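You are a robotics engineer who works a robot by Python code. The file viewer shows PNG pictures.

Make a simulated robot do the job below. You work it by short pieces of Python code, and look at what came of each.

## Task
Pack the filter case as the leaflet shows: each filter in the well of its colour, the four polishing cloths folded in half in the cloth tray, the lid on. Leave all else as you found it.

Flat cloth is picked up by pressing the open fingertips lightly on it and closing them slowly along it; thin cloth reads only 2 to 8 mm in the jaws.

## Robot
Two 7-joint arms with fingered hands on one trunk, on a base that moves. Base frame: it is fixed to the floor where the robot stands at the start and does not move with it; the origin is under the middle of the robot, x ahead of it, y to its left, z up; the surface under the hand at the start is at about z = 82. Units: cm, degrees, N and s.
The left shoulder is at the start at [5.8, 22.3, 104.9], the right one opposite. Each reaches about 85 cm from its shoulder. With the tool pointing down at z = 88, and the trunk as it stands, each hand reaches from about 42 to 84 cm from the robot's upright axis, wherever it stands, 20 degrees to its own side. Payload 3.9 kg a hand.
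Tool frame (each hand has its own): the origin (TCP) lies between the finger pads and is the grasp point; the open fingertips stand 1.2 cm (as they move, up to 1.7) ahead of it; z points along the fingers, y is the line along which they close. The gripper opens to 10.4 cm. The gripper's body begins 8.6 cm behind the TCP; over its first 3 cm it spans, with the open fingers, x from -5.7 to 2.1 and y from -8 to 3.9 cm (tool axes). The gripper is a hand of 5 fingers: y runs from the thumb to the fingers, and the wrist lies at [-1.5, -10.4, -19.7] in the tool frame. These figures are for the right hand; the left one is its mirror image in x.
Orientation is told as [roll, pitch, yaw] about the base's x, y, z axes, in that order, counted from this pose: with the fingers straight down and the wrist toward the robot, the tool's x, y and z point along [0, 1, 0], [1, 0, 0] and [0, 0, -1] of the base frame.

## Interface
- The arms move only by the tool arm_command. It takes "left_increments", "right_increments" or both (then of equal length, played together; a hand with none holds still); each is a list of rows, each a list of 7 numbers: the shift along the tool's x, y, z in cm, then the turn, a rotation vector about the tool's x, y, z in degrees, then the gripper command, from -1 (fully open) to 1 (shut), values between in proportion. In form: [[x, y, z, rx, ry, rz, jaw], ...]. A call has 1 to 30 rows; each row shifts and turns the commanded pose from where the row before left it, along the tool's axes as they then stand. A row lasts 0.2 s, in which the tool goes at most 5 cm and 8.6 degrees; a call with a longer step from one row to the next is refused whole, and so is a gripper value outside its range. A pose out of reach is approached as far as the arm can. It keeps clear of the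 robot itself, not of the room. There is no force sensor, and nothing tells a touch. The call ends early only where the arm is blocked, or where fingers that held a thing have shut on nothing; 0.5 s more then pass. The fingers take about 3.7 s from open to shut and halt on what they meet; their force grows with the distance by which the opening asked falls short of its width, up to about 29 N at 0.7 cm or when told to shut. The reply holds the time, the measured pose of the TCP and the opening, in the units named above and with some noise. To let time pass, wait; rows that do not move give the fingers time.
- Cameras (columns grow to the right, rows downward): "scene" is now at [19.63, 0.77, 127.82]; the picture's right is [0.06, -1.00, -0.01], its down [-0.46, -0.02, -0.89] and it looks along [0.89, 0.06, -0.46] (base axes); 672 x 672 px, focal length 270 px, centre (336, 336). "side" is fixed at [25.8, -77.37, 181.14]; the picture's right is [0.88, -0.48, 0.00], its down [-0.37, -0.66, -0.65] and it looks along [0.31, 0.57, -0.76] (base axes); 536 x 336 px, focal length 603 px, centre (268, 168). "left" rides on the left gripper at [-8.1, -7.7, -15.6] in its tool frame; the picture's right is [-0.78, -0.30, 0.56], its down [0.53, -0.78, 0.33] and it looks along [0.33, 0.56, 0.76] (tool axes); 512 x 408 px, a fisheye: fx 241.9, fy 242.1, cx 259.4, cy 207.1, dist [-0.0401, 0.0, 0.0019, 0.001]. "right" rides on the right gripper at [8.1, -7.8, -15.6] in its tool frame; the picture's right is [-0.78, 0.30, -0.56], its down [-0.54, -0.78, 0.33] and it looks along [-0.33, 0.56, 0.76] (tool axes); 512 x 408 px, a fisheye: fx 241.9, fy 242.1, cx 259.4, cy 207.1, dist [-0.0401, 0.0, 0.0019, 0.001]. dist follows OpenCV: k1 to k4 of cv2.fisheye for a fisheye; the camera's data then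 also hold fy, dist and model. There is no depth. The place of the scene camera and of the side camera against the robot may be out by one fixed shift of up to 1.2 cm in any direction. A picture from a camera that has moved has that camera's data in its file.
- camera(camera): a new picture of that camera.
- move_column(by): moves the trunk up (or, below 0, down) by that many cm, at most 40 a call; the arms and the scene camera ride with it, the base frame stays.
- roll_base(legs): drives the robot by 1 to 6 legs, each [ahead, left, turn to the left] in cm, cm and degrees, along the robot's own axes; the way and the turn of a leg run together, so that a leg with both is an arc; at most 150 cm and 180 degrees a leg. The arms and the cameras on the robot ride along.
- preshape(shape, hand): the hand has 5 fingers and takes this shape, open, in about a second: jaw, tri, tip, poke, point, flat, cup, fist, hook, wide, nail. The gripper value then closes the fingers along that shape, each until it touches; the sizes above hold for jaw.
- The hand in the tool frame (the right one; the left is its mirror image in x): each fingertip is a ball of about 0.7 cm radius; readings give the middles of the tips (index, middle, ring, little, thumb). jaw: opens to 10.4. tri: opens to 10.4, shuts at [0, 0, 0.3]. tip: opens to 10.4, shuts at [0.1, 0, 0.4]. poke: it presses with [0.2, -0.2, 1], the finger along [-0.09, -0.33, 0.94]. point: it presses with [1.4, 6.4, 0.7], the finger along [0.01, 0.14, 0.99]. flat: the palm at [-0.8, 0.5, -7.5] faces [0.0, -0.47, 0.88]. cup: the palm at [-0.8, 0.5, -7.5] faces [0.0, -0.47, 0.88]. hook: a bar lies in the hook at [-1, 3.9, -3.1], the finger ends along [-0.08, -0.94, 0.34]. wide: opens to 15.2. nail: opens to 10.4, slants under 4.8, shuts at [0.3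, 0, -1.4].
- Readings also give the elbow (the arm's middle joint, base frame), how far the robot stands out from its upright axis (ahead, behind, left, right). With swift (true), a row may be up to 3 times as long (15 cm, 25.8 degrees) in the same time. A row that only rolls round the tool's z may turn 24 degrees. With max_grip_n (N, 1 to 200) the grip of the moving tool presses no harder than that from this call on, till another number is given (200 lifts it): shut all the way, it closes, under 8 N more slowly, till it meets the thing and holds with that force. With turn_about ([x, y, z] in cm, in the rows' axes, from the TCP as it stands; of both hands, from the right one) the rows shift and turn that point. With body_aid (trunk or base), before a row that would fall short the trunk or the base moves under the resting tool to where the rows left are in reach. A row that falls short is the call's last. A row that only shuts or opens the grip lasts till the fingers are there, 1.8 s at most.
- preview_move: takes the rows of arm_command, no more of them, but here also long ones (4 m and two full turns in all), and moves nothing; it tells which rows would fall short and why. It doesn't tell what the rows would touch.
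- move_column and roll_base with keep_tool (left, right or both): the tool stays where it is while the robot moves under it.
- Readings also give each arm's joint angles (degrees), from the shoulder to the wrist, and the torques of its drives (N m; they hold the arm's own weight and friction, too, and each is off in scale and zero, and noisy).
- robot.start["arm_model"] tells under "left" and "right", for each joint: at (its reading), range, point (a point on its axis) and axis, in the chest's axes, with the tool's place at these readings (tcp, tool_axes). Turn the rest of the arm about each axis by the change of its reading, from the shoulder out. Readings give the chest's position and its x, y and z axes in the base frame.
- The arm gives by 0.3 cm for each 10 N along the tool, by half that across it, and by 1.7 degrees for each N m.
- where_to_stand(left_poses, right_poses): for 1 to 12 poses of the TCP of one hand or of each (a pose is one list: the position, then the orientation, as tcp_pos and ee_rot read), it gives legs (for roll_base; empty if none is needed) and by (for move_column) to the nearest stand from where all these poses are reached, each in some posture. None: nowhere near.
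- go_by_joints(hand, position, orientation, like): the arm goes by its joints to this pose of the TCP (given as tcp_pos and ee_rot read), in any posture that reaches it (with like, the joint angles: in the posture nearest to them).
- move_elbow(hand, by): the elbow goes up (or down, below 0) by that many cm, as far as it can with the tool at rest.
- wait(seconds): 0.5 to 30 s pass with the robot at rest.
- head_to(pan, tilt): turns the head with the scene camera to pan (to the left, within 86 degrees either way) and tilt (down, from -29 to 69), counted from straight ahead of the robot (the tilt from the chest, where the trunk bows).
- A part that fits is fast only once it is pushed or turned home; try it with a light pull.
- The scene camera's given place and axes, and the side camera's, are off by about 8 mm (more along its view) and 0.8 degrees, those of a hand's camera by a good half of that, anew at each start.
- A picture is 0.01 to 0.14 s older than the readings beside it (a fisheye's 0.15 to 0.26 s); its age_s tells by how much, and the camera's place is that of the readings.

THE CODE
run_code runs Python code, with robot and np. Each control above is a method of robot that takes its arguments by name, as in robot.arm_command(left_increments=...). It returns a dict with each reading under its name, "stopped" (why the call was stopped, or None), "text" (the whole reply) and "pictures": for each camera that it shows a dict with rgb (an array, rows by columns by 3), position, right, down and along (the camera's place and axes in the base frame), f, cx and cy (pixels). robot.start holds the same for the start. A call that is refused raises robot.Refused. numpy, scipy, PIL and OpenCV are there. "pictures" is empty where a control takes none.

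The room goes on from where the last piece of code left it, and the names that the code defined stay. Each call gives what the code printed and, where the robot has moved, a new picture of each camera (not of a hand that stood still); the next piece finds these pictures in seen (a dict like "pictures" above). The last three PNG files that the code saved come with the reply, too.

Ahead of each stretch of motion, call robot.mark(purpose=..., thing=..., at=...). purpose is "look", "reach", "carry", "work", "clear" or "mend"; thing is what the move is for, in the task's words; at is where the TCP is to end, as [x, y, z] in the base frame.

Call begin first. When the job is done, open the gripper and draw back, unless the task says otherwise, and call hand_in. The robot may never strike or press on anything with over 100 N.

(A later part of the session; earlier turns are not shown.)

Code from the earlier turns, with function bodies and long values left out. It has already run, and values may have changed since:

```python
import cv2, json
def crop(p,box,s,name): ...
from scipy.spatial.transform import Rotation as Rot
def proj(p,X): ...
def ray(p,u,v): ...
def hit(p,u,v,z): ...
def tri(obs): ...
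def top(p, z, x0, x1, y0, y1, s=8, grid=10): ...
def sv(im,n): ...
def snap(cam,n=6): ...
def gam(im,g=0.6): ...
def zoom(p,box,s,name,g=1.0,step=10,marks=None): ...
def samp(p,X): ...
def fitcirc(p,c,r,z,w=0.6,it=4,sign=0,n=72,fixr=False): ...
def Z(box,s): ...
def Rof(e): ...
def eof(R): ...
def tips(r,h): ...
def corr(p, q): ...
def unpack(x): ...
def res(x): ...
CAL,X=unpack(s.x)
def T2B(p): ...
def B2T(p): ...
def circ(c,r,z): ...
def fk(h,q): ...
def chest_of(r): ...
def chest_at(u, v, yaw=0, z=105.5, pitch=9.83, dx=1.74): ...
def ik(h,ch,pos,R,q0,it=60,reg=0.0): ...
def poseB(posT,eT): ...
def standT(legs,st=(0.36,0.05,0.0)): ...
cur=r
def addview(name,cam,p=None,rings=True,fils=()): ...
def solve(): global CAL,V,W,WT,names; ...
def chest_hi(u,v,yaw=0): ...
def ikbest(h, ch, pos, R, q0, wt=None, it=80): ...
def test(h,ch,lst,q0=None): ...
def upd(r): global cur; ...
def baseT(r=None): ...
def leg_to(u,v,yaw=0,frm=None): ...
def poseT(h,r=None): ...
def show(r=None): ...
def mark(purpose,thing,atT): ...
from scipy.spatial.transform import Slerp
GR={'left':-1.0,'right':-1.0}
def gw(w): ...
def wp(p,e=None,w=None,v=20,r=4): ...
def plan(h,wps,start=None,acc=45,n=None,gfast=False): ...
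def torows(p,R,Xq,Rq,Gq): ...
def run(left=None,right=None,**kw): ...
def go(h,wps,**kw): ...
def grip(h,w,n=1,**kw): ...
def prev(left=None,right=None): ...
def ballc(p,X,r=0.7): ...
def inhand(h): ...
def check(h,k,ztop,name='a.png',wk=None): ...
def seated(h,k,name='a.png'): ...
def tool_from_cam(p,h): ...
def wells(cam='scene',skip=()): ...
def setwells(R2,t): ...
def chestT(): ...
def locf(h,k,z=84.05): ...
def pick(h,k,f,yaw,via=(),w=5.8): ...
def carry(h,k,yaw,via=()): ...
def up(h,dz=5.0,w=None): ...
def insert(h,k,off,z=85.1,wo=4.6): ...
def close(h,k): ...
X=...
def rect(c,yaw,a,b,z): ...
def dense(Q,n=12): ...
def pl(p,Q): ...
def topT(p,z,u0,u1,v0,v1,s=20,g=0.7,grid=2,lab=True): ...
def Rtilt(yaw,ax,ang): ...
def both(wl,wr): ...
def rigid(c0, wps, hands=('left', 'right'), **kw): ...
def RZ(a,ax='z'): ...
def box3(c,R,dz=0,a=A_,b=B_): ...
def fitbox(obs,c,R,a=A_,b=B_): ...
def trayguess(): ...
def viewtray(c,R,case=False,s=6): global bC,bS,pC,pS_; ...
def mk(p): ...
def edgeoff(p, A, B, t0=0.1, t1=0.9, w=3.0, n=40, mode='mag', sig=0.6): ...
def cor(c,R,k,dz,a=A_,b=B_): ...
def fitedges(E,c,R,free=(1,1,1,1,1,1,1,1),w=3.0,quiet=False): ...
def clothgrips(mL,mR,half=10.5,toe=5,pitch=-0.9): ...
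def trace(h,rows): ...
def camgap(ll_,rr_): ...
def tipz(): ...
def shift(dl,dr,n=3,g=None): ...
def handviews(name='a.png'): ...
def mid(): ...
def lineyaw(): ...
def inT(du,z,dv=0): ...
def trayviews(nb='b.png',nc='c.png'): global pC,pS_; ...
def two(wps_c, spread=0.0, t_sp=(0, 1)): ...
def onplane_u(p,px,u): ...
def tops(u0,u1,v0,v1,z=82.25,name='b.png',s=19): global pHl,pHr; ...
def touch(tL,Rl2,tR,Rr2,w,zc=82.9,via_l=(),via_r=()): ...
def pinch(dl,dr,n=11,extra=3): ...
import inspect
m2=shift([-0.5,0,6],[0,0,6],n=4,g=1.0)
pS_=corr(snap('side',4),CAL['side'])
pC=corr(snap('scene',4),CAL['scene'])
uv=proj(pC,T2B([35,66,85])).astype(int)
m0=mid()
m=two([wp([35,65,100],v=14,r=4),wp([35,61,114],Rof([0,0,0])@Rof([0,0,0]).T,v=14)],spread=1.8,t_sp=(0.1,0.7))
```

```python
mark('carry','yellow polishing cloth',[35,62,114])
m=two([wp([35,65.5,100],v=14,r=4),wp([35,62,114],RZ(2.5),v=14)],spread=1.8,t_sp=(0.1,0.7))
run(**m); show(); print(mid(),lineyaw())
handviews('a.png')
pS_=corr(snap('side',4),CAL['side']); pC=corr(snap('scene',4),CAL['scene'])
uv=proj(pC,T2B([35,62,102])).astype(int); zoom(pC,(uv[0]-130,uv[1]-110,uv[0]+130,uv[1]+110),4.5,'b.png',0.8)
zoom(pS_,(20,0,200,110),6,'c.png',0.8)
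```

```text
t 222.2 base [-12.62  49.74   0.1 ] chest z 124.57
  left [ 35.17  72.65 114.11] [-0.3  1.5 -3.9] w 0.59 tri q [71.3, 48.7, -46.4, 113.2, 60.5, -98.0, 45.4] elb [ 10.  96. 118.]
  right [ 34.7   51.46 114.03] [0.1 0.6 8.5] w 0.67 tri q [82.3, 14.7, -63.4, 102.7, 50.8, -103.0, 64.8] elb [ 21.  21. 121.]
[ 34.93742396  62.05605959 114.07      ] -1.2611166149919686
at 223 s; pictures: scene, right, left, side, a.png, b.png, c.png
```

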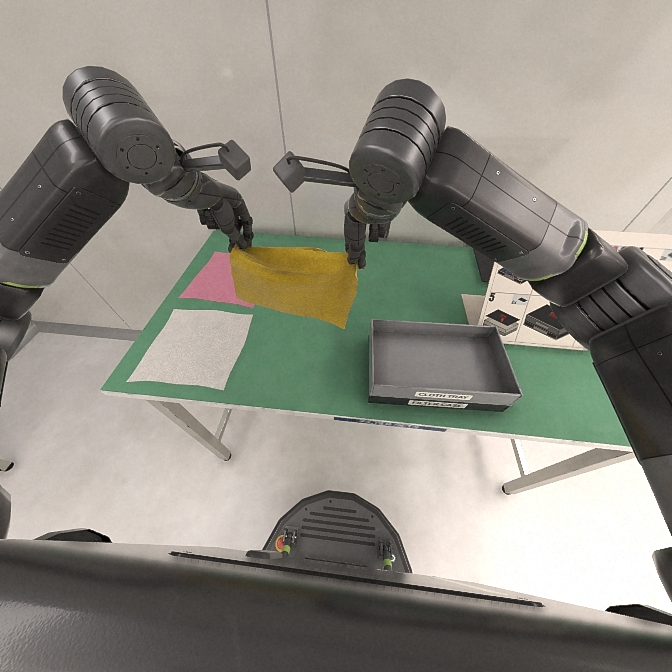

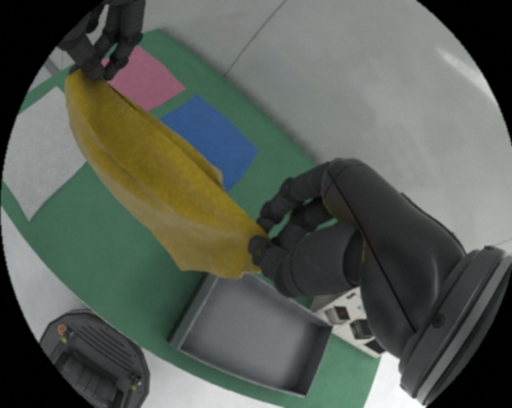

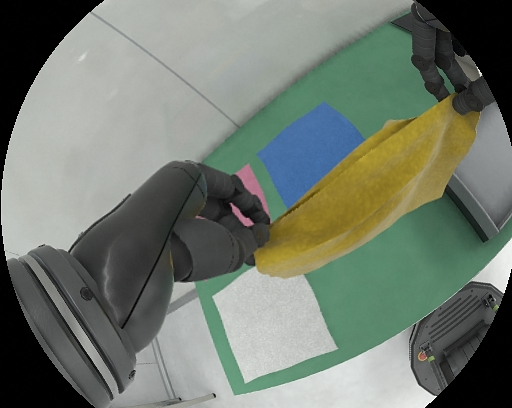

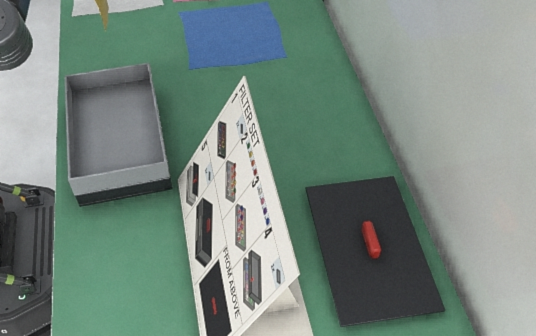

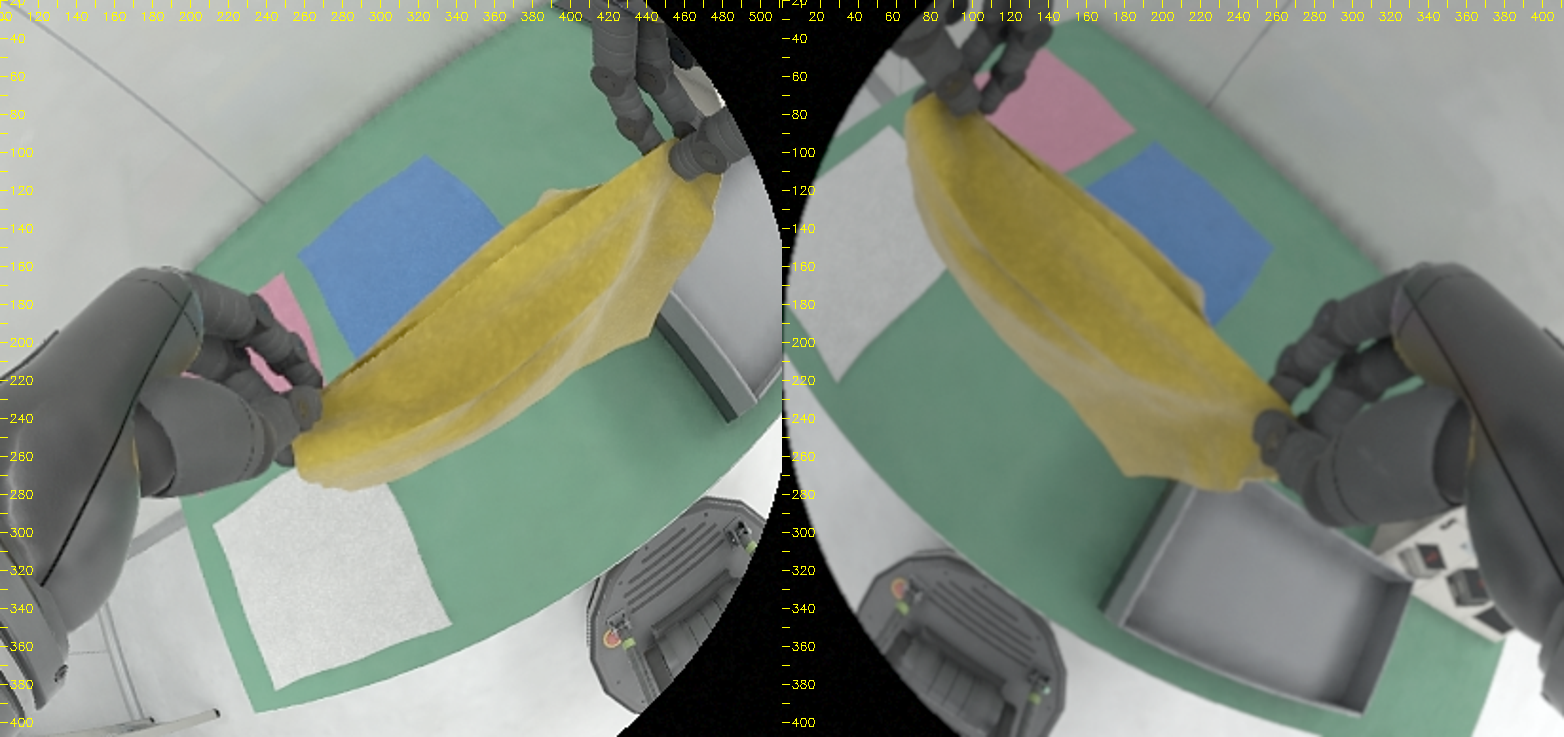

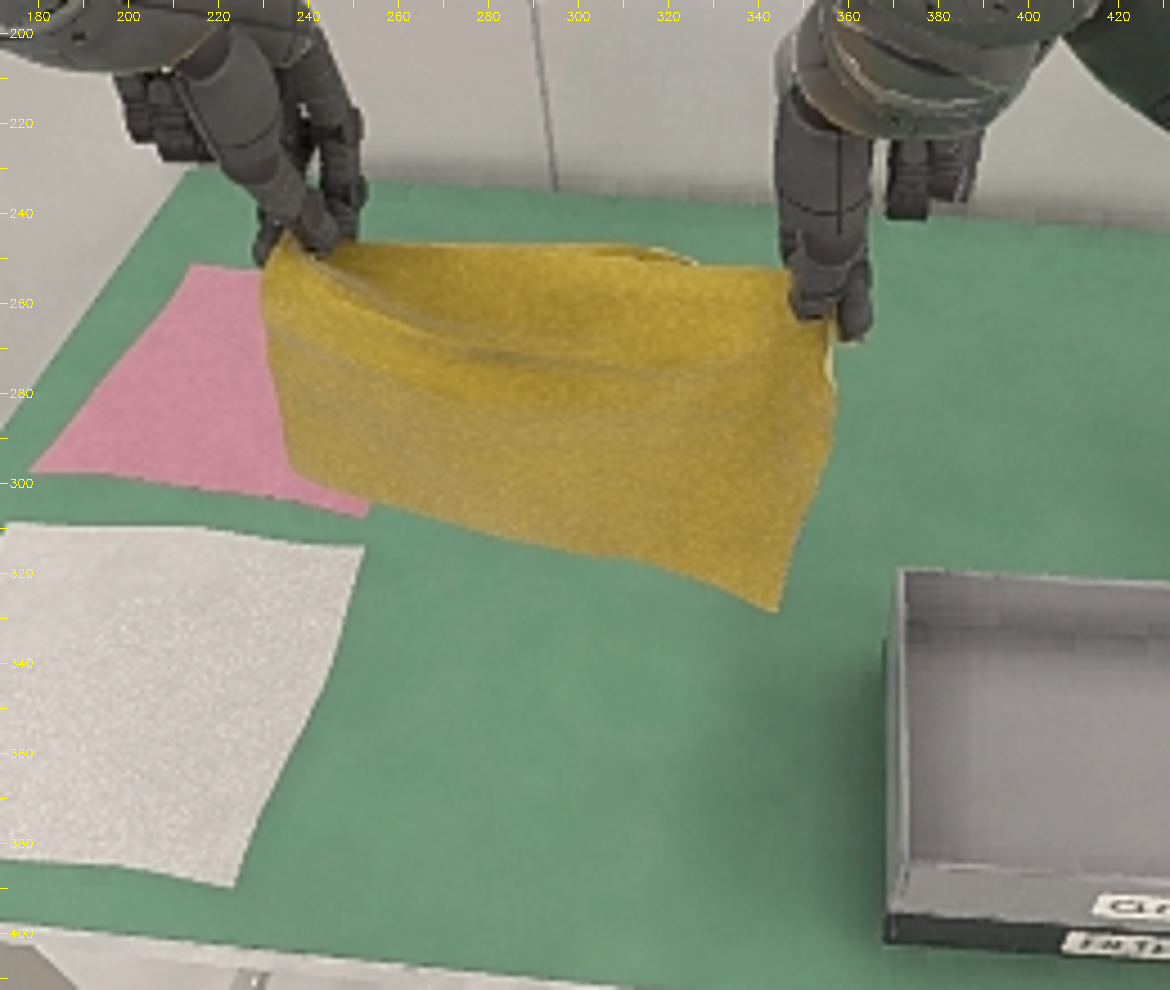

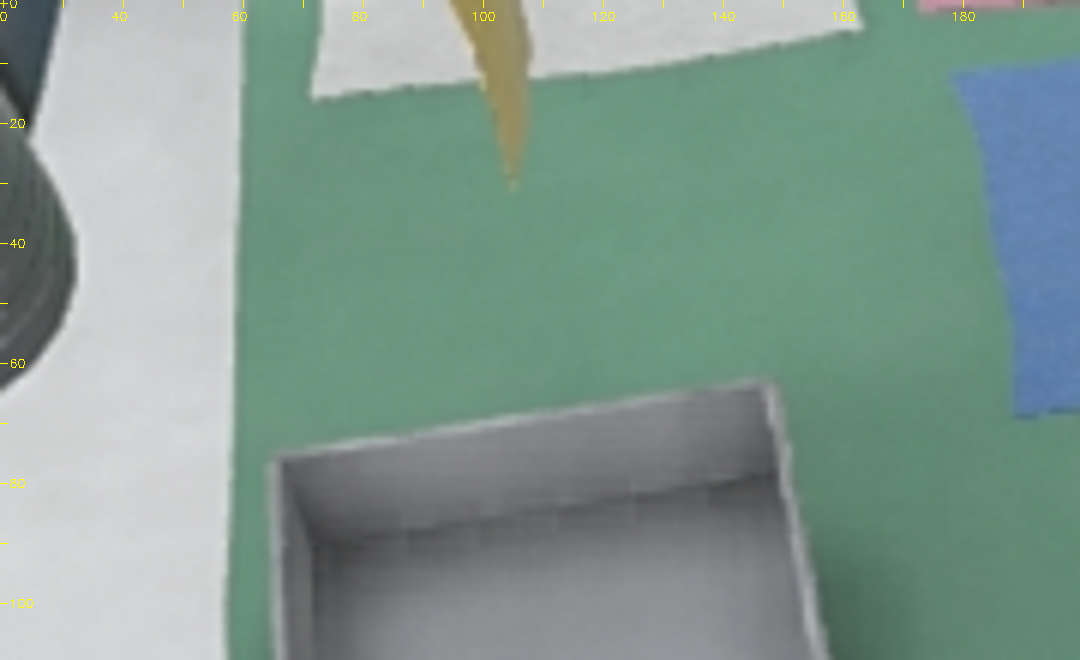

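```python
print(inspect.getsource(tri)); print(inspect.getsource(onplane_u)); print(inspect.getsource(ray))
pHl=corr(snap('left',4),CAL['left']); pHr=corr(snap('right',4),CAL['right'])
X=tri([(pC,(344,328.3)),(pS_,(104.8,31.5)),(pHl,(441,198)),(pHr,(180,270))]); print(X)
zoom(pHl,(230,70,500,300),4.5,'a.png',0.7); zoom(pHr,(40,50,300,300),4.5,'b.png',0.7)
zoom(pC,(215,225,375,340),7,'c.png',0.8)
```

```text
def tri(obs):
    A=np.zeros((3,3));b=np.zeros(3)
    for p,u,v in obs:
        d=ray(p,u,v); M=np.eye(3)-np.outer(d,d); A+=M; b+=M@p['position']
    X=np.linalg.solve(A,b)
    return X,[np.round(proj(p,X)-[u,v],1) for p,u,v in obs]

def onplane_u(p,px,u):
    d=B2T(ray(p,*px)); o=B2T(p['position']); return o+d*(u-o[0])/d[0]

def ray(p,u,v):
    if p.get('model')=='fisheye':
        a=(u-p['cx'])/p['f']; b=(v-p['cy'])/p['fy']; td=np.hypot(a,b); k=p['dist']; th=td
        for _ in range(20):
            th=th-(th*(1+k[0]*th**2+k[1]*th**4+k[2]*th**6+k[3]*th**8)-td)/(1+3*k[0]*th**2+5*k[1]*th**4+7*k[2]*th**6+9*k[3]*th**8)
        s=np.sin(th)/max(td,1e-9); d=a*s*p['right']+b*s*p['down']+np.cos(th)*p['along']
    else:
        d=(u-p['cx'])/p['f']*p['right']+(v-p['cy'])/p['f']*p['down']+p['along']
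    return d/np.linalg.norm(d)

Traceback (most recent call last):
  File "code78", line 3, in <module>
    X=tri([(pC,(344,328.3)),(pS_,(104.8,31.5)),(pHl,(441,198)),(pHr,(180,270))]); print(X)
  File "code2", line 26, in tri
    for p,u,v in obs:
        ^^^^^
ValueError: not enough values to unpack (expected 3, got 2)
at 223 s; pictures: none, as the robot has not moved
```

```python
X,res=tri([(pC,344,328.3),(pS_,104.8,31.5),(pHl,441,198),(pHr,180,270)]); print(B2T(X),res)
zoom(pHl,(230,70,500,300),4.5,'a.png',0.7); zoom(pHr,(40,50,300,300),4.5,'b.png',0.7)
zoom(pC,(215,225,375,340),7,'c.png',0.8)
for u in (33,35,37,39): print(u,onplane_u(pC,(236,297),u).round(1),onplane_u(pC,(253,303),u).round(1))
```

```text
[34.10183212 53.02560897 96.06591588] [array([-0.3,  0.6]), array([-0.2, -0.1]), array([-0., -1.]), array([ 0.2, -0.4])]
33 [ 33.   74.9 104.5] [ 33.   71.7 103.2]
35 [ 35.   76.2 102.5] [ 35.   72.8 101.1]
37 [ 37.   77.5 100.4] [37. 74. 99.]
39 [39.  78.8 98.4] [39.  75.1 96.9]
at 223 s; pictures: a.png, b.png, c.png
```

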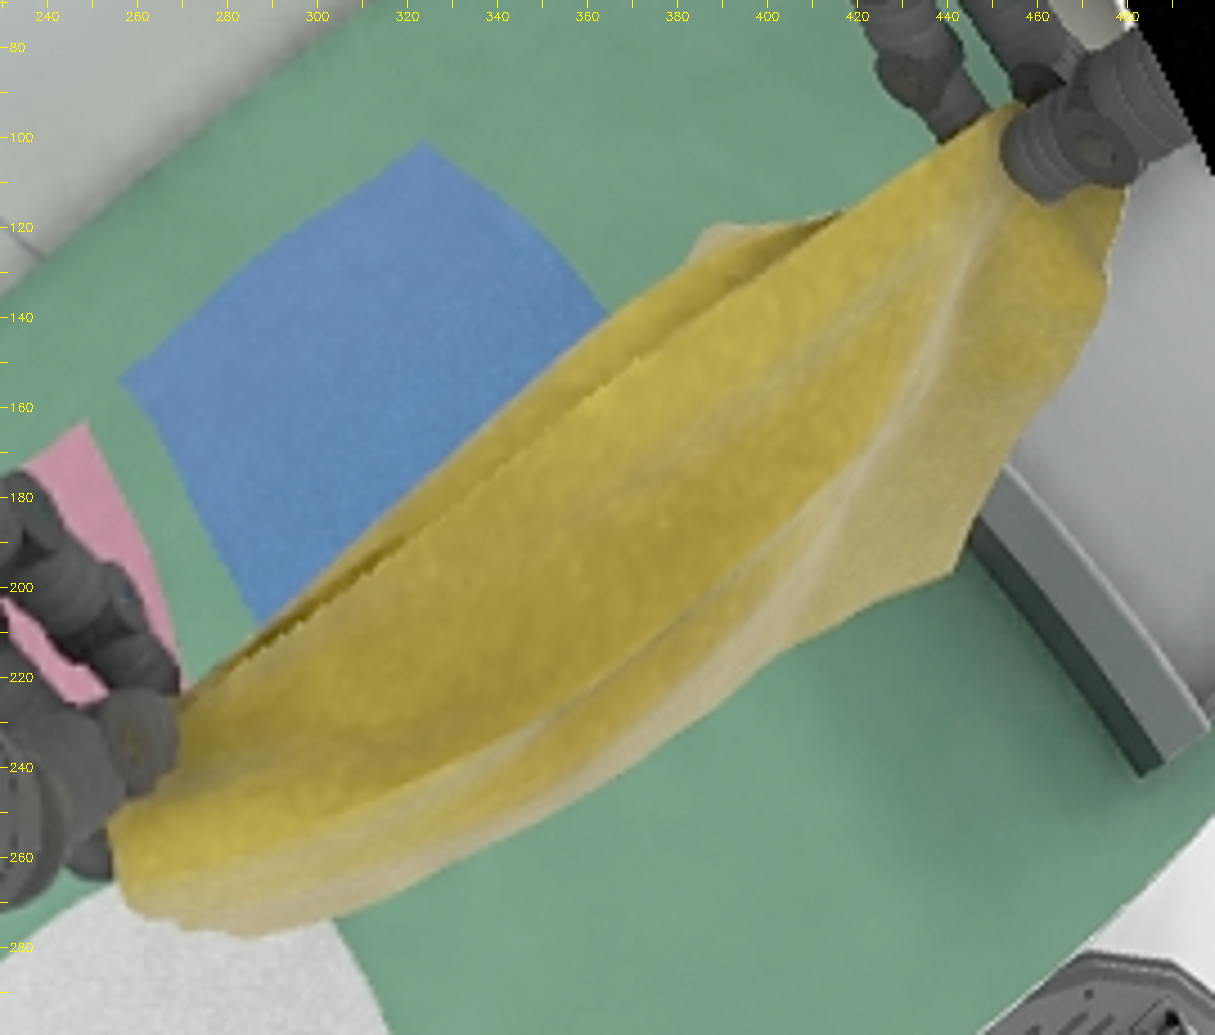

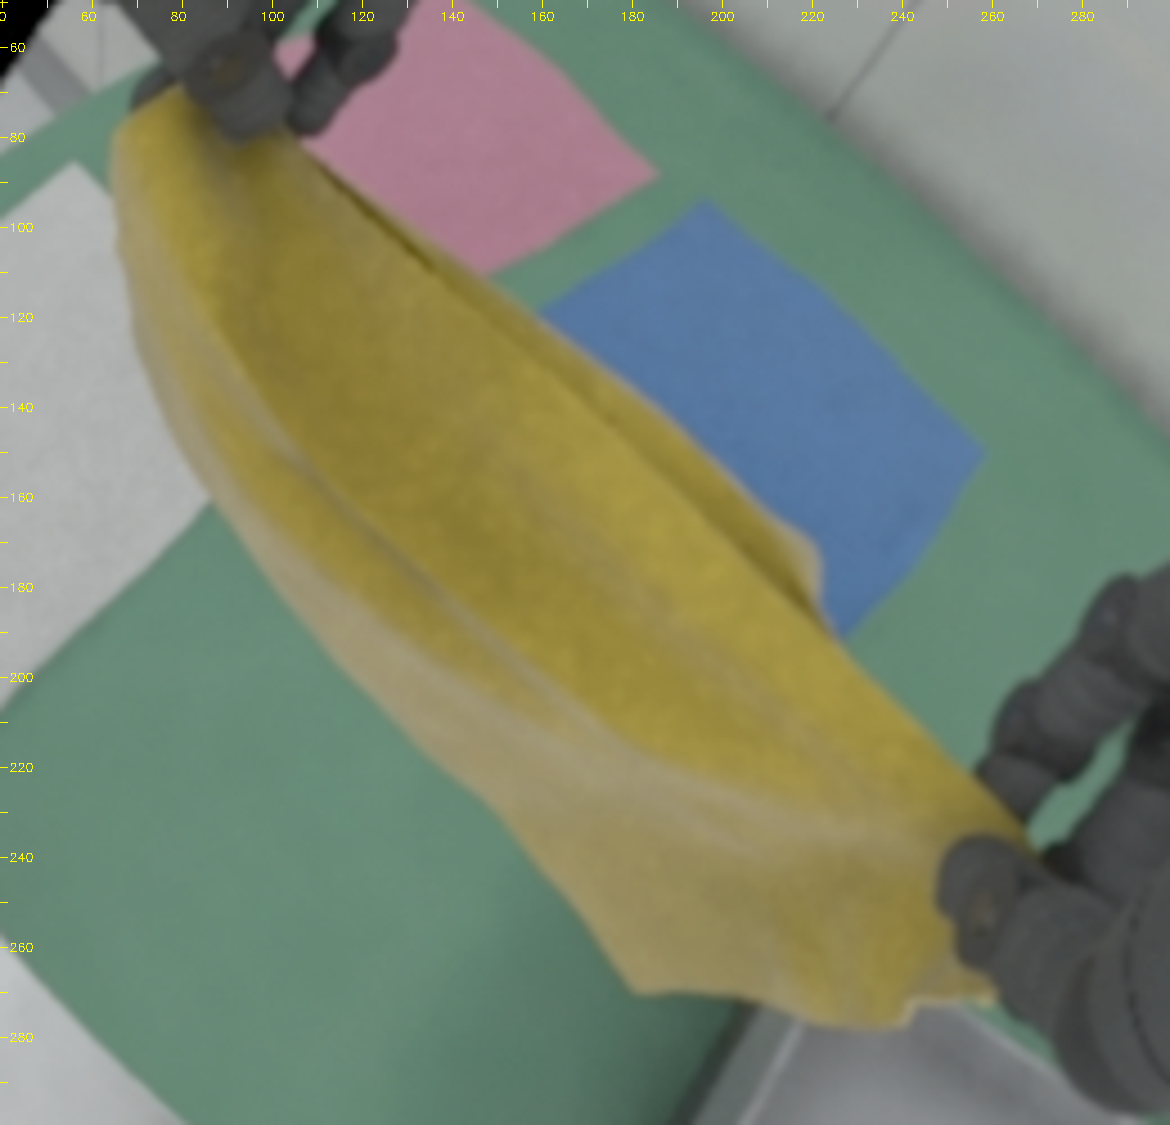

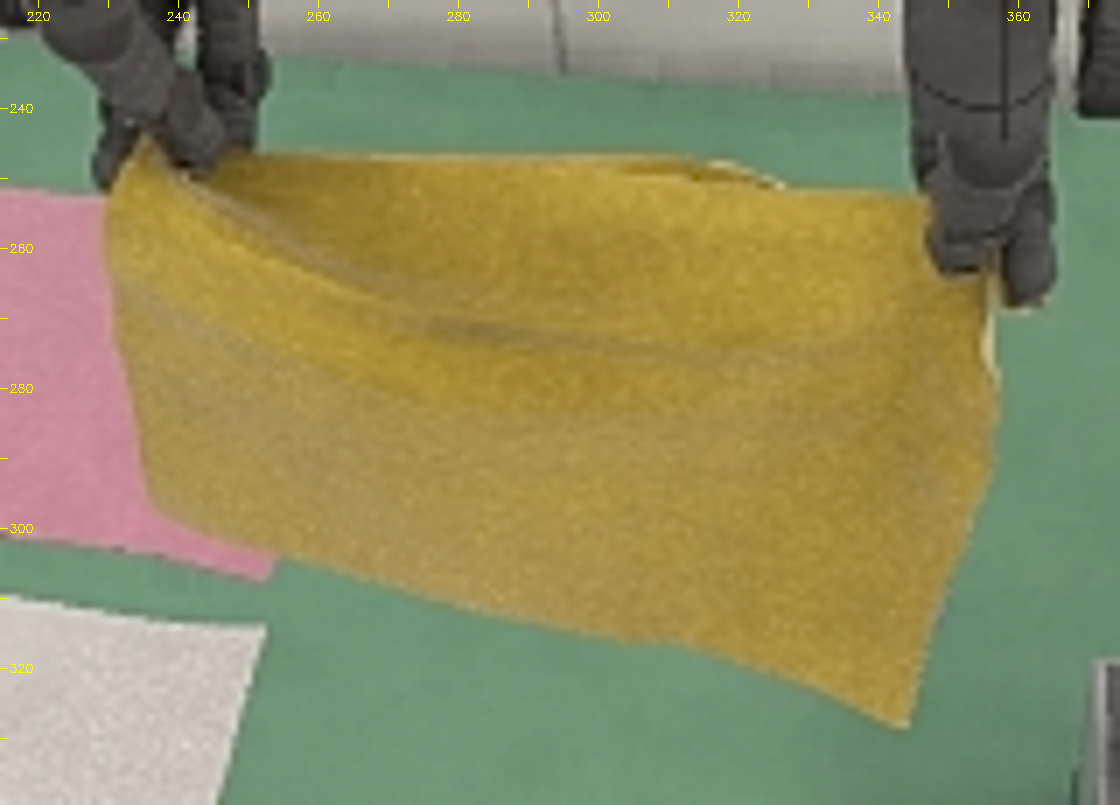

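```python
X,res=tri([(pC,318,247.5),(pHl,388,120),(pHr,220,171)]); print('bump',B2T(X).round(1),res)
for u in (31,33,35,37,39,41):
    Q=onplane_u(pC,(236,297),u); print(u,Q.round(1),proj(pHl,T2B(Q)).round(0),proj(pHr,T2B(Q)).round(0),proj(pS_,T2B(Q)).round(0))
for v in (18,30,42):
    print(v,[proj(pS_,T2B([35,v,z])).round(0).tolist() for z in (95,105,114)])
print(B2T(pC['position']),B2T(pS_['position']),B2T(pHl['position']),B2T(pHr['position']))
print(cur['left_fingertips'],cur['right_fingertips'])
def rectview(p,u,v0,v1,z0,z1,s=25,g=.8):
    zs=z1-(np.arange(int((z1-z0)*s))+.5)/s; vs=v1-(np.arange(int((v1-v0)*s))+.5)/s
    ZZ,VV=np.meshgrid(zs,vs,indexing='ij'); uv=proj(p,T2B(np.stack([np.full_like(ZZ,u),VV,ZZ],-1))).astype(np.float32)
    im=gam(cv2.remap(p['rgb'],uv[...,0],uv[...,1],cv2.INTER_CUBIC),g)
    for z in np.arange(np.ceil(z0/2)*2,z1,2):
        r=int((z1-z)*s); im[r:r+1,::8]=(255,255,0); cv2.putText(im,'%g'%z,(2,r-2),0,.4,(255,255,0),1)
    for y in np.arange(np.ceil(v0/2)*2,v1,2):
        c=int((v1-y)*s); im[::8,c:c+1]=(255,255,0); cv2.putText(im,'%g'%y,(c+2,12),0,.4,(255,255,0),1)
    return im
sv(np.hstack([rectview(p,34.5,46,82,90,118,s=15) for p in (pHl,pC,pHr)]),'a.png')
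```

```text
bump [ 38.   58.3 113.8] [array([1.7, 0.2]), array([ 1.9, -0.5]), array([-3.7, -4.4])]
31 [ 31.   73.6 106.5] [310. 304.] [ 47. 149.] [ 79. -55.]
33 [ 33.   74.9 104.5] [300. 293.] [ 57. 141.] [ 90. -51.]
35 [ 35.   76.2 102.5] [291. 284.] [ 66. 134.] [100. -47.]
37 [ 37.   77.5 100.4] [283. 276.] [ 73. 129.] [109. -43.]
39 [39.  78.8 98.4] [277. 270.] [ 80. 124.] [119. -39.]
41 [41.  80.  96.4] [272. 264.] [ 85. 120.] [128. -36.]
18 [[116.0, 144.0], [106.0, 106.0], [95.0, 68.0]]
30 [[114.0, 102.0], [104.0, 64.0], [93.0, 26.0]]
42 [[111.0, 65.0], [102.0, 27.0], [92.0, -11.0]]
[ -4.407916    50.88763276 142.51422087] [ 47.70257576 -65.82442417 180.8081433 ] [ 27.7474001   65.46840712 129.59595413] [ 26.44925137  58.31986108 128.88173116]
[[-0.93, 2.65, 0.33], [0.89, 0.04, -0.07], [2.46, -0.42, -6.65], [3.64, -0.59, -7.09], [-0.61, 1.37, -0.26]] [[0.82, 1.7, 0.22], [-0.98, -0.87, -0.06], [-2.45, -0.49, -6.59], [-3.67, -0.55, -7.07], [0.65, 0.26, -0.21]]
at 223 s; pictures: a.png
```

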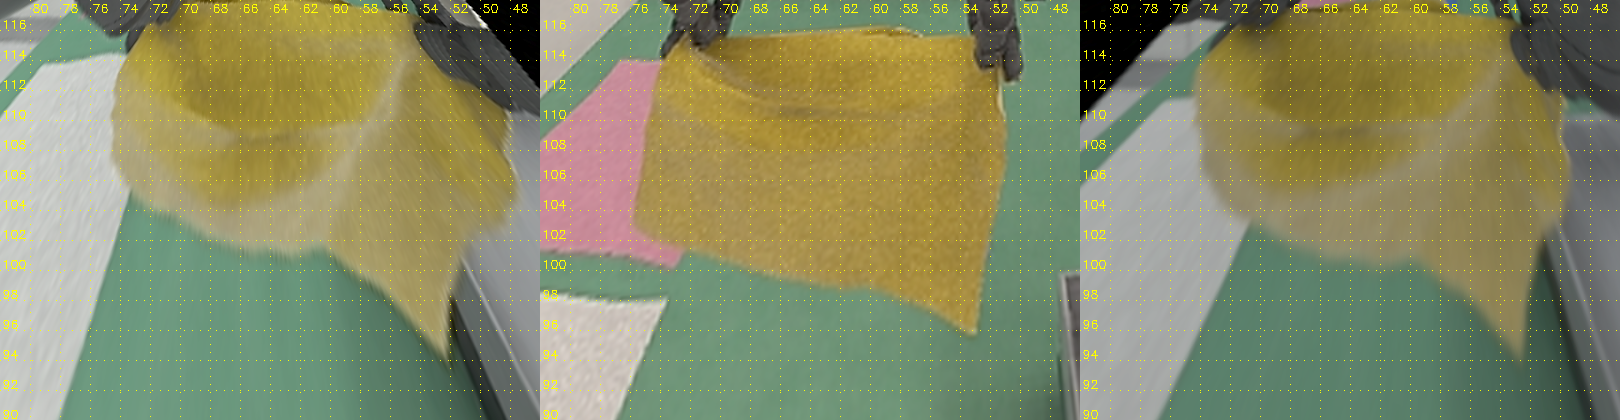

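```python
RL=Rof([0,0.8,-5]); RR_=Rof([0,0.8,5])
def layflat(u0):
    wl=[wp([u0,74.4,100.0],RL,v=14,r=2),wp([u0+1.5,74.4,96.0],v=10,r=1.5),wp([u0+12,74.4,89.5],v=16,r=4),wp([u0+19.0,74.4,87.6],v=12,r=1.2),wp([u0+17.0,74.4,83.7],v=6)]
    wr=[wp([u0,53.6,103.5],RR_,v=14,r=2),wp([u0+1.5,53.6,99.5],v=10,r=1.5),wp([u0+13.5,53.6,91.0],v=16,r=4),wp([u0+22.0,53.6,87.6],v=12,r=1.2),wp([u0+20.0,53.6,83.7],v=6)]
    return wl,wr
def sync(wl,wr,n=None,acc=45):
    # both hands share one timing: plan the midpoint, and put each hand at the same path parameter
    out={}; P={};Rr={}
    for h,w in (('left',wl),('right',wr)):
        p,R=poseT(h); P[h]=[p]+[a['p'] for a in w]; Rs=[R]
        for a in w: Rs.append(Rs[-1] if a['R'] is None else a['R'])
        Rr[h]=Rs
    m=len(wl)+1; ss=np.linspace(0,m-1,200*(m-1)+1); i=np.minimum(ss.astype(int),m-2); f=ss-i
    Pm=(np.array(P['left'])+np.array(P['right']))/2; L=np.maximum(np.linalg.norm(np.diff(np.array(P['left']),axis=0),axis=1),np.linalg.norm(np.diff(np.array(P['right']),axis=0),axis=1))+1e-6
    X={};RRs={};ds=np.full(len(ss)-1,1e-5)
    for h in P:
        Ps=np.array(P[h]); x=Ps[i]+(Ps[i+1]-Ps[i])*f[:,None]
        for k in range(1,m-1):
            r=wl[k-1]['r']; a=min(r/L[k-1],.5); b=min(r/L[k],.5)
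            if a<=0 or b<=0: continue
            sel=(ss>=k-a)&(ss<=k+b); t=np.where(ss[sel]<k,(ss[sel]-(k-a))/a*.5,.5+(ss[sel]-k)/b*.5)[:,None]
            x[sel]=(1-t)**2*(Ps[k]+(Ps[k-1]-Ps[k])*a)+2*t*(1-t)*Ps[k]+t**2*(Ps[k]+(Ps[k+1]-Ps[k])*b)
        X[h]=x; RRs[h]=Slerp(np.arange(m),Rot.from_matrix(Rr[h])); q=RRs[h](ss)
        ds=np.maximum(ds,np.maximum(np.linalg.norm(np.diff(x,axis=0),axis=1),0.58*np.degrees((q[:-1].inv()*q[1:]).magnitude())))
    vl=np.array([a['v'] for a in wl],float)[i]; vl[0]=vl[-1]=0.5
    for k in range(1,len(vl)): vl[k]=min(vl[k],np.sqrt(vl[k-1]**2+2*acc*ds[k-1]))
    for k in range(len(vl)-2,-1,-1): vl[k]=min(vl[k],np.sqrt(vl[k+1]**2+2*acc*ds[k]))
    T=np.r_[0,np.cumsum(2*ds/(vl[1:]+vl[:-1]))]; n=n or max(1,int(np.ceil(T[-1]/0.2)))
    sq=np.interp(np.linspace(0,T[-1],n+1)[1:],T,ss); iq=np.clip(np.ceil(sq-1e-9).astype(int),1,m-1)
    for h,w in (('left',wl),('right',wr)):
        Gs=[GR[h]]
        for a in w: Gs.append(Gs[-1] if a['w'] is None else gw(a['w']))
        out[h]=torows(P[h][0],Rr[h][0],np.stack([np.interp(sq,ss,X[h][:,c]) for c in range(3)],1),RRs[h](np.clip(sq,0,m-1)).as_matrix(),np.array(Gs)[iq])
    return out
for u0 in (22.5,):
    m=sync(*layflat(u0)); print(len(m['left']),camgap(m['left'],m['right']).min()); prev(m['left'],m['right'])
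    print([round(np.linalg.norm(a[0]-b[0]),1) for a,b in zip(trace('left',m['left']),trace('right',m['right']))])
```

```text
22 5.9
every row is in reach
left fingertips at the last pose, as now bent (base frame): [[61.8, 57.9, 83.2], [60.1, 60.6, 83.6], [60.4, 62.1, 90.2], [60.7, 63.3, 90.6], [60.8, 58.6, 83.9]]
right fingertips at the last pose, as now bent (base frame): [[58.2, 38.8, 83.4], [55.3, 37.6, 83.7], [55.5, 36.1, 90.2], [55.1, 34.9, 90.7], [56.7, 39.1, 83.8]]
[np.float64(21.2), np.float64(21.1), np.float64(21.1), np.float64(21.1), np.float64(21.1), np.float64(21.1), np.float64(21.1), np.float64(21.1), np.float64(21.1), np.float64(21.1), np.float64(21.0), np.float64(21.0), np.float64(20.9), np.float64(20.9), np.float64(20.9), np.float64(20.9), np.float64(21.0), np.float64(21.0), np.float64(21.0), np.float64(21.0), np.float64(21.0), np.float64(21.0)]
at 223 s; pictures: scene, side
```

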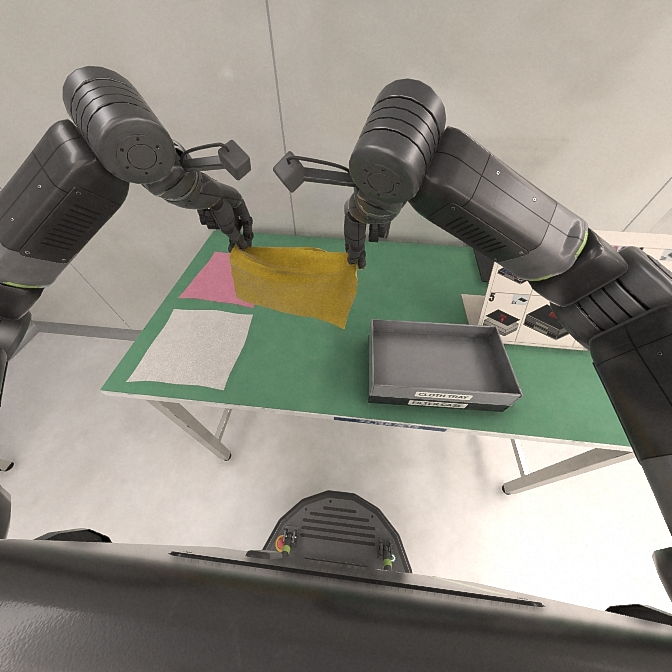

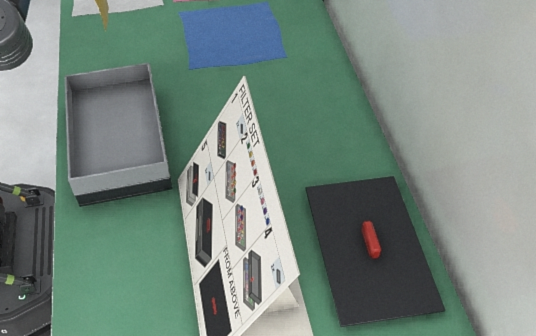

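```python
for u0 in (15.5,17,19):
    wl=[wp([u0+1,74.4,102.0],RL,v=16,r=4),wp([u0,74.4,94.5],v=10)]
    wr=[wp([u0+1,53.6,105.5],RR_,v=16,r=4),wp([u0,53.6,98.0],v=10)]
    m=sync(wl,wr); print(u0,len(m['left']),camgap(m['left'],m['right']).min()); prev(m['left'],m['right'])
print({k:cur[k] for k in cur if 'stand' in k or 'chest' in k})
```

```text
15.5 13 6.1
left hand would fall short: row 7, 8, 9, 10 (row 7: joint 4 at its end (1 is at the shoulder); short by 1.7 cm and 0.0 degrees; the last pose is in reach with the trunk moved by -30.0 cm; with body_aid the robot looks for a place from which the rows are in reach)
left fingertips at the last pose, as now bent (base frame): [[38.9, 64.8, 94.1], [37.2, 67.4, 94.5], [37.5, 69.0, 101.1], [37.7, 70.2, 101.5], [37.9, 65.5, 94.8]]
right fingertips at the last pose, as now bent (base frame): [[32.4, 46.7, 97.7], [29.5, 45.6, 98.0], [29.7, 44.1, 104.5], [29.4, 42.9, 105.0], [31.0, 47.0, 98.1]]
17 12 6.1
left hand would fall short: row 7, 8, 9 (row 7: joint 4 at its end (1 is at the shoulder); short by 2.2 cm and 0.0 degrees; the last pose is in reach with the trunk moved by -30.0 cm; with body_aid the robot looks for a place from which the rows are in reach)
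left fingertips at the last pose, as now bent (base frame): [[40.3, 64.4, 94.1], [38.6, 67.0, 94.5], [38.9, 68.6, 101.1], [39.2, 69.8, 101.5], [39.3, 65.1, 94.8]]
right fingertips at the last pose, as now bent (base frame): [[33.9, 46.3, 97.7], [31.0, 45.2, 98.0], [31.1, 43.6, 104.5], [30.8, 42.5, 105.0], [32.4, 46.6, 98.1]]
19 12 6.1
left hand would fall short: row 8 (row 8: joint 4 at its end (1 is at the shoulder); short by 2.1 cm and 0.0 degrees; another posture of the arm reaches the last pose; with body_aid the robot looks for a place from which the rows are in reach)
left fingertips at the last pose, as now bent (base frame): [[42.3, 63.8, 94.1], [40.5, 66.4, 94.5], [40.8, 68.0, 101.1], [41.1, 69.2, 101.5], [41.3, 64.5, 94.7]]
right fingertips at the last pose, as now bent (base frame): [[35.8, 45.7, 97.7], [32.9, 44.6, 98.0], [33.0, 43.0, 104.5], [32.7, 41.9, 105.0], [34.3, 46.0, 98.1]]
{'stands out': [53.0, 33.0, 54.0, 35.0], 'chest position': [0.2, 52.33, 124.57], 'chest axes': [[0.9563, -0.2922, -0.0062], [0.2922, 0.9564, -0.0012], [0.0063, -0.0007, 1.0]]}
at 223 s; pictures: scene, side
```

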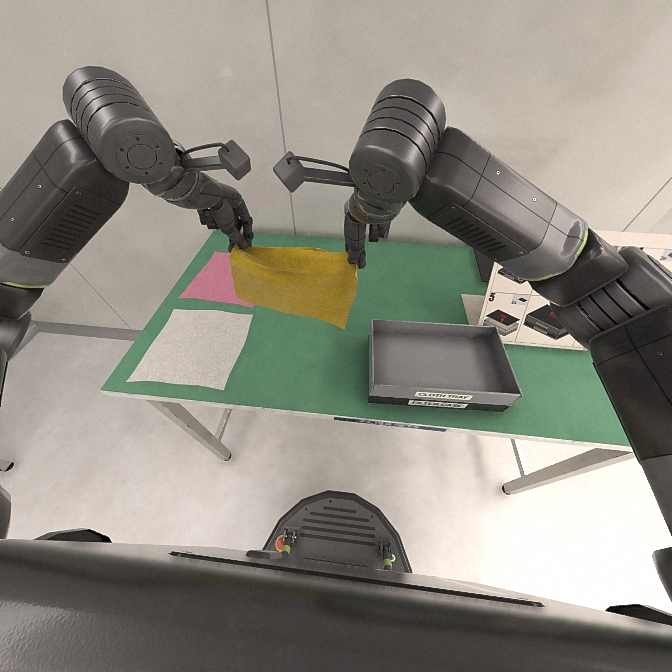

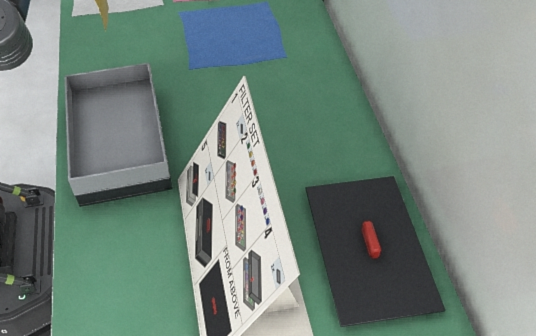

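```python
print(robot.start['arm_model']['left']['range'],robot.start['arm_model']['right']['range'])
for b in [(-19.6,58,0),(-21,60,0)]:
    ch=chest_hi(*b)
    test('left',ch,[('edge',[16,74.4,102],[0,0.8,-5]),('edge2',[15.5,74.4,94.5],[0,0.8,-5]),('end',[43,74.4,83],[0,0.8,-5])],cur['left_joint angles'])
    test('right',ch,[('edge',[16,53.6,105.5],[0,0.8,5]),('edge2',[15.5,53.6,98],[0,0.8,5]),('end',[46,53.6,83],[0,0.8,5])],cur['right_joint angles'])
```

```text
[[-66.0, 170.0], [-23.0, 147.0], [-147.0, 147.0], [2.0, 144.0], [-164.0, 164.0], [-115.0, 115.0], [-172.0, 172.0]] [[-66.0, 170.0], [-23.0, 147.0], [-147.0, 147.0], [2.0, 144.0], [-164.0, 164.0], [-115.0, 115.0], [-172.0, 172.0]]
l edge [ 16.  74. 102.] [0, 0.8, -5] err 0.00 [  96.   56. -104.  140.   48.  -77.   87.] mg 4.0 elb [  1. 106. 127.] wr [  6.  77. 122.]
l edge2 [16. 74. 94.] [0, 0.8, -5] err 0.00 [  79.   55. -104.  137.   32.  -76.   88.] mg 7.0 elb [  1. 106. 121.] wr [  6.  77. 114.]
l end [43. 74. 83.] [0, 0.8, -5] err 0.00 [ 72.  25. -99.  61.  53. -40.  52.] mg 48.0 elb [ 10.  92. 115.] wr [ 33.  77. 103.]
r edge [ 16.  54. 106.] [0, 0.8, 5] err 0.00 [ 111.   26. -109.  132.   61.  -78.  106.] mg 12.0 elb [ 10.  23. 135.] wr [  6.  51. 125.]
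r edge2 [16. 54. 98.] [0, 0.8, 5] err 0.00 [  96.   26. -111.  131.   46.  -82.  109.] mg 13.0 elb [ 11.  23. 127.] wr [  6.  51. 118.]
r end [46. 54. 83.] [0, 0.8, 5] err 0.00 [ 69.   3. -91.  36.  52. -43.  46.] mg 26.0 elb [ 12.  36. 113.] wr [ 36.  51. 103.]
l edge [ 16.  74. 102.] [0, 0.8, -5] err 0.00 [  97.   51. -105.  137.   49.  -77.   89.] mg 7.0 elb [  2. 106. 127.] wr [  6.  77. 122.]
l edge2 [16. 74. 94.] [0, 0.8, -5] err 0.00 [  81.   50. -104.  134.   33.  -76.   90.] mg 10.0 elb [  2. 106. 121.] wr [  6.  77. 114.]
l end [43. 74. 83.] [0, 0.8, -5] err 0.00 [ 69.  21. -94.  54.  52. -41.  48.] mg 44.0 elb [  9.  92. 114.] wr [ 33.  77. 103.]
r edge [ 16.  54. 106.] [0, 0.8, 5] err 0.00 [ 109.   32. -108.  132.   60.  -78.  101.] mg 12.0 elb [  7.  22. 134.] wr [  6.  51. 125.]
r edge2 [16. 54. 98.] [0, 0.8, 5] err 0.00 [  94.   31. -109.  131.   44.  -81.  103.] mg 13.0 elb [  9.  22. 126.] wr [  6.  51. 118.]
r end [46. 54. 83.] [0, 0.8, 5] err 0.01 [ 69.   2. -91.  30.  57. -40.  39.] mg 25.0 elb [ 10.  39. 113.] wr [ 36.  51. 103.]
at 223 s; pictures: none, as the robot has not moved
```

```python
mark('mend','yellow polishing cloth',[16.5,64,96])
upd(robot.roll_base(legs=[leg_to(-20,55,0)])); show()
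wl=[wp([17.5,74.4,102.0],RL,v=16,r=4),wp([16.5,74.4,95.0],v=10)]
wr=[wp([17.5,53.6,105.5],RR_,v=16,r=4),wp([16.5,53.6,98.5],v=10)]
m=sync(wl,wr); t=robot.preview_move(left_increments=m['left'],right_increments=m['right'])['text']; print(t[:300])
if t.startswith('every row'):
    run(**m); show()
    pS_=corr(snap('side',4),CAL['side']); pC=corr(snap('scene',4),CAL['scene'])
    zoom(pS_,(0,0,140,110),7,'c.png',0.8)
    uv=proj(pC,T2B([17,64,88])).astype(int); zoom(pC,(uv[0]-130,uv[1]-110,uv[0]+130,uv[1]+90),4.5,'b.png',0.8)
```

```text
t 224.4 base [-19.92  55.13   0.1 ] chest z 124.58
  left [ 27.72  77.75 114.11] [-0.3  1.5 -4. ] w 0.59 tri q [71.3, 48.5, -46.5, 113.1, 60.4, -98.0, 45.4] elb [  3. 101. 118.]
  right [ 27.2   56.58 114.02] [0.1 0.6 8.6] w 0.67 tri q [82.2, 14.8, -63.4, 102.6, 50.9, -102.8, 64.5] elb [ 13.  26. 121.]
every row is in reach
left fingertips at the last pose, as now bent (base frame): [[39.8, 64.5, 94.7], [38.0, 67.1, 95.0], [38.4, 68.7, 101.6], [38.6, 69.9, 102.0], [38.8, 65.2, 95.3]]
right fingertips at the last pose, as now bent (base frame): [[33.4, 46.7, 98.3], [30.5, 45.6, 98.6], [30.6, 44.0, 
t 227.4 base [-19.9   55.11   0.1 ] chest z 124.54
  left [16.49 74.26 95.2 ] [-0.2  0.7 -5.2] w 0.59 tri q [41.4, 57.2, -57.8, 136.6, 32.6, -83.4, 63.8] elb [ -6. 104. 111.]
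  right [16.4  53.63 98.52] [-0.1  0.8  4.9] w 0.67 tri q [73.0, 24.2, -86.5, 126.9, 38.7, -99.1, 91.4] elb [ 10.  21. 116.]
at 228 s; pictures: scene, right, left, side, c.png, b.png
```

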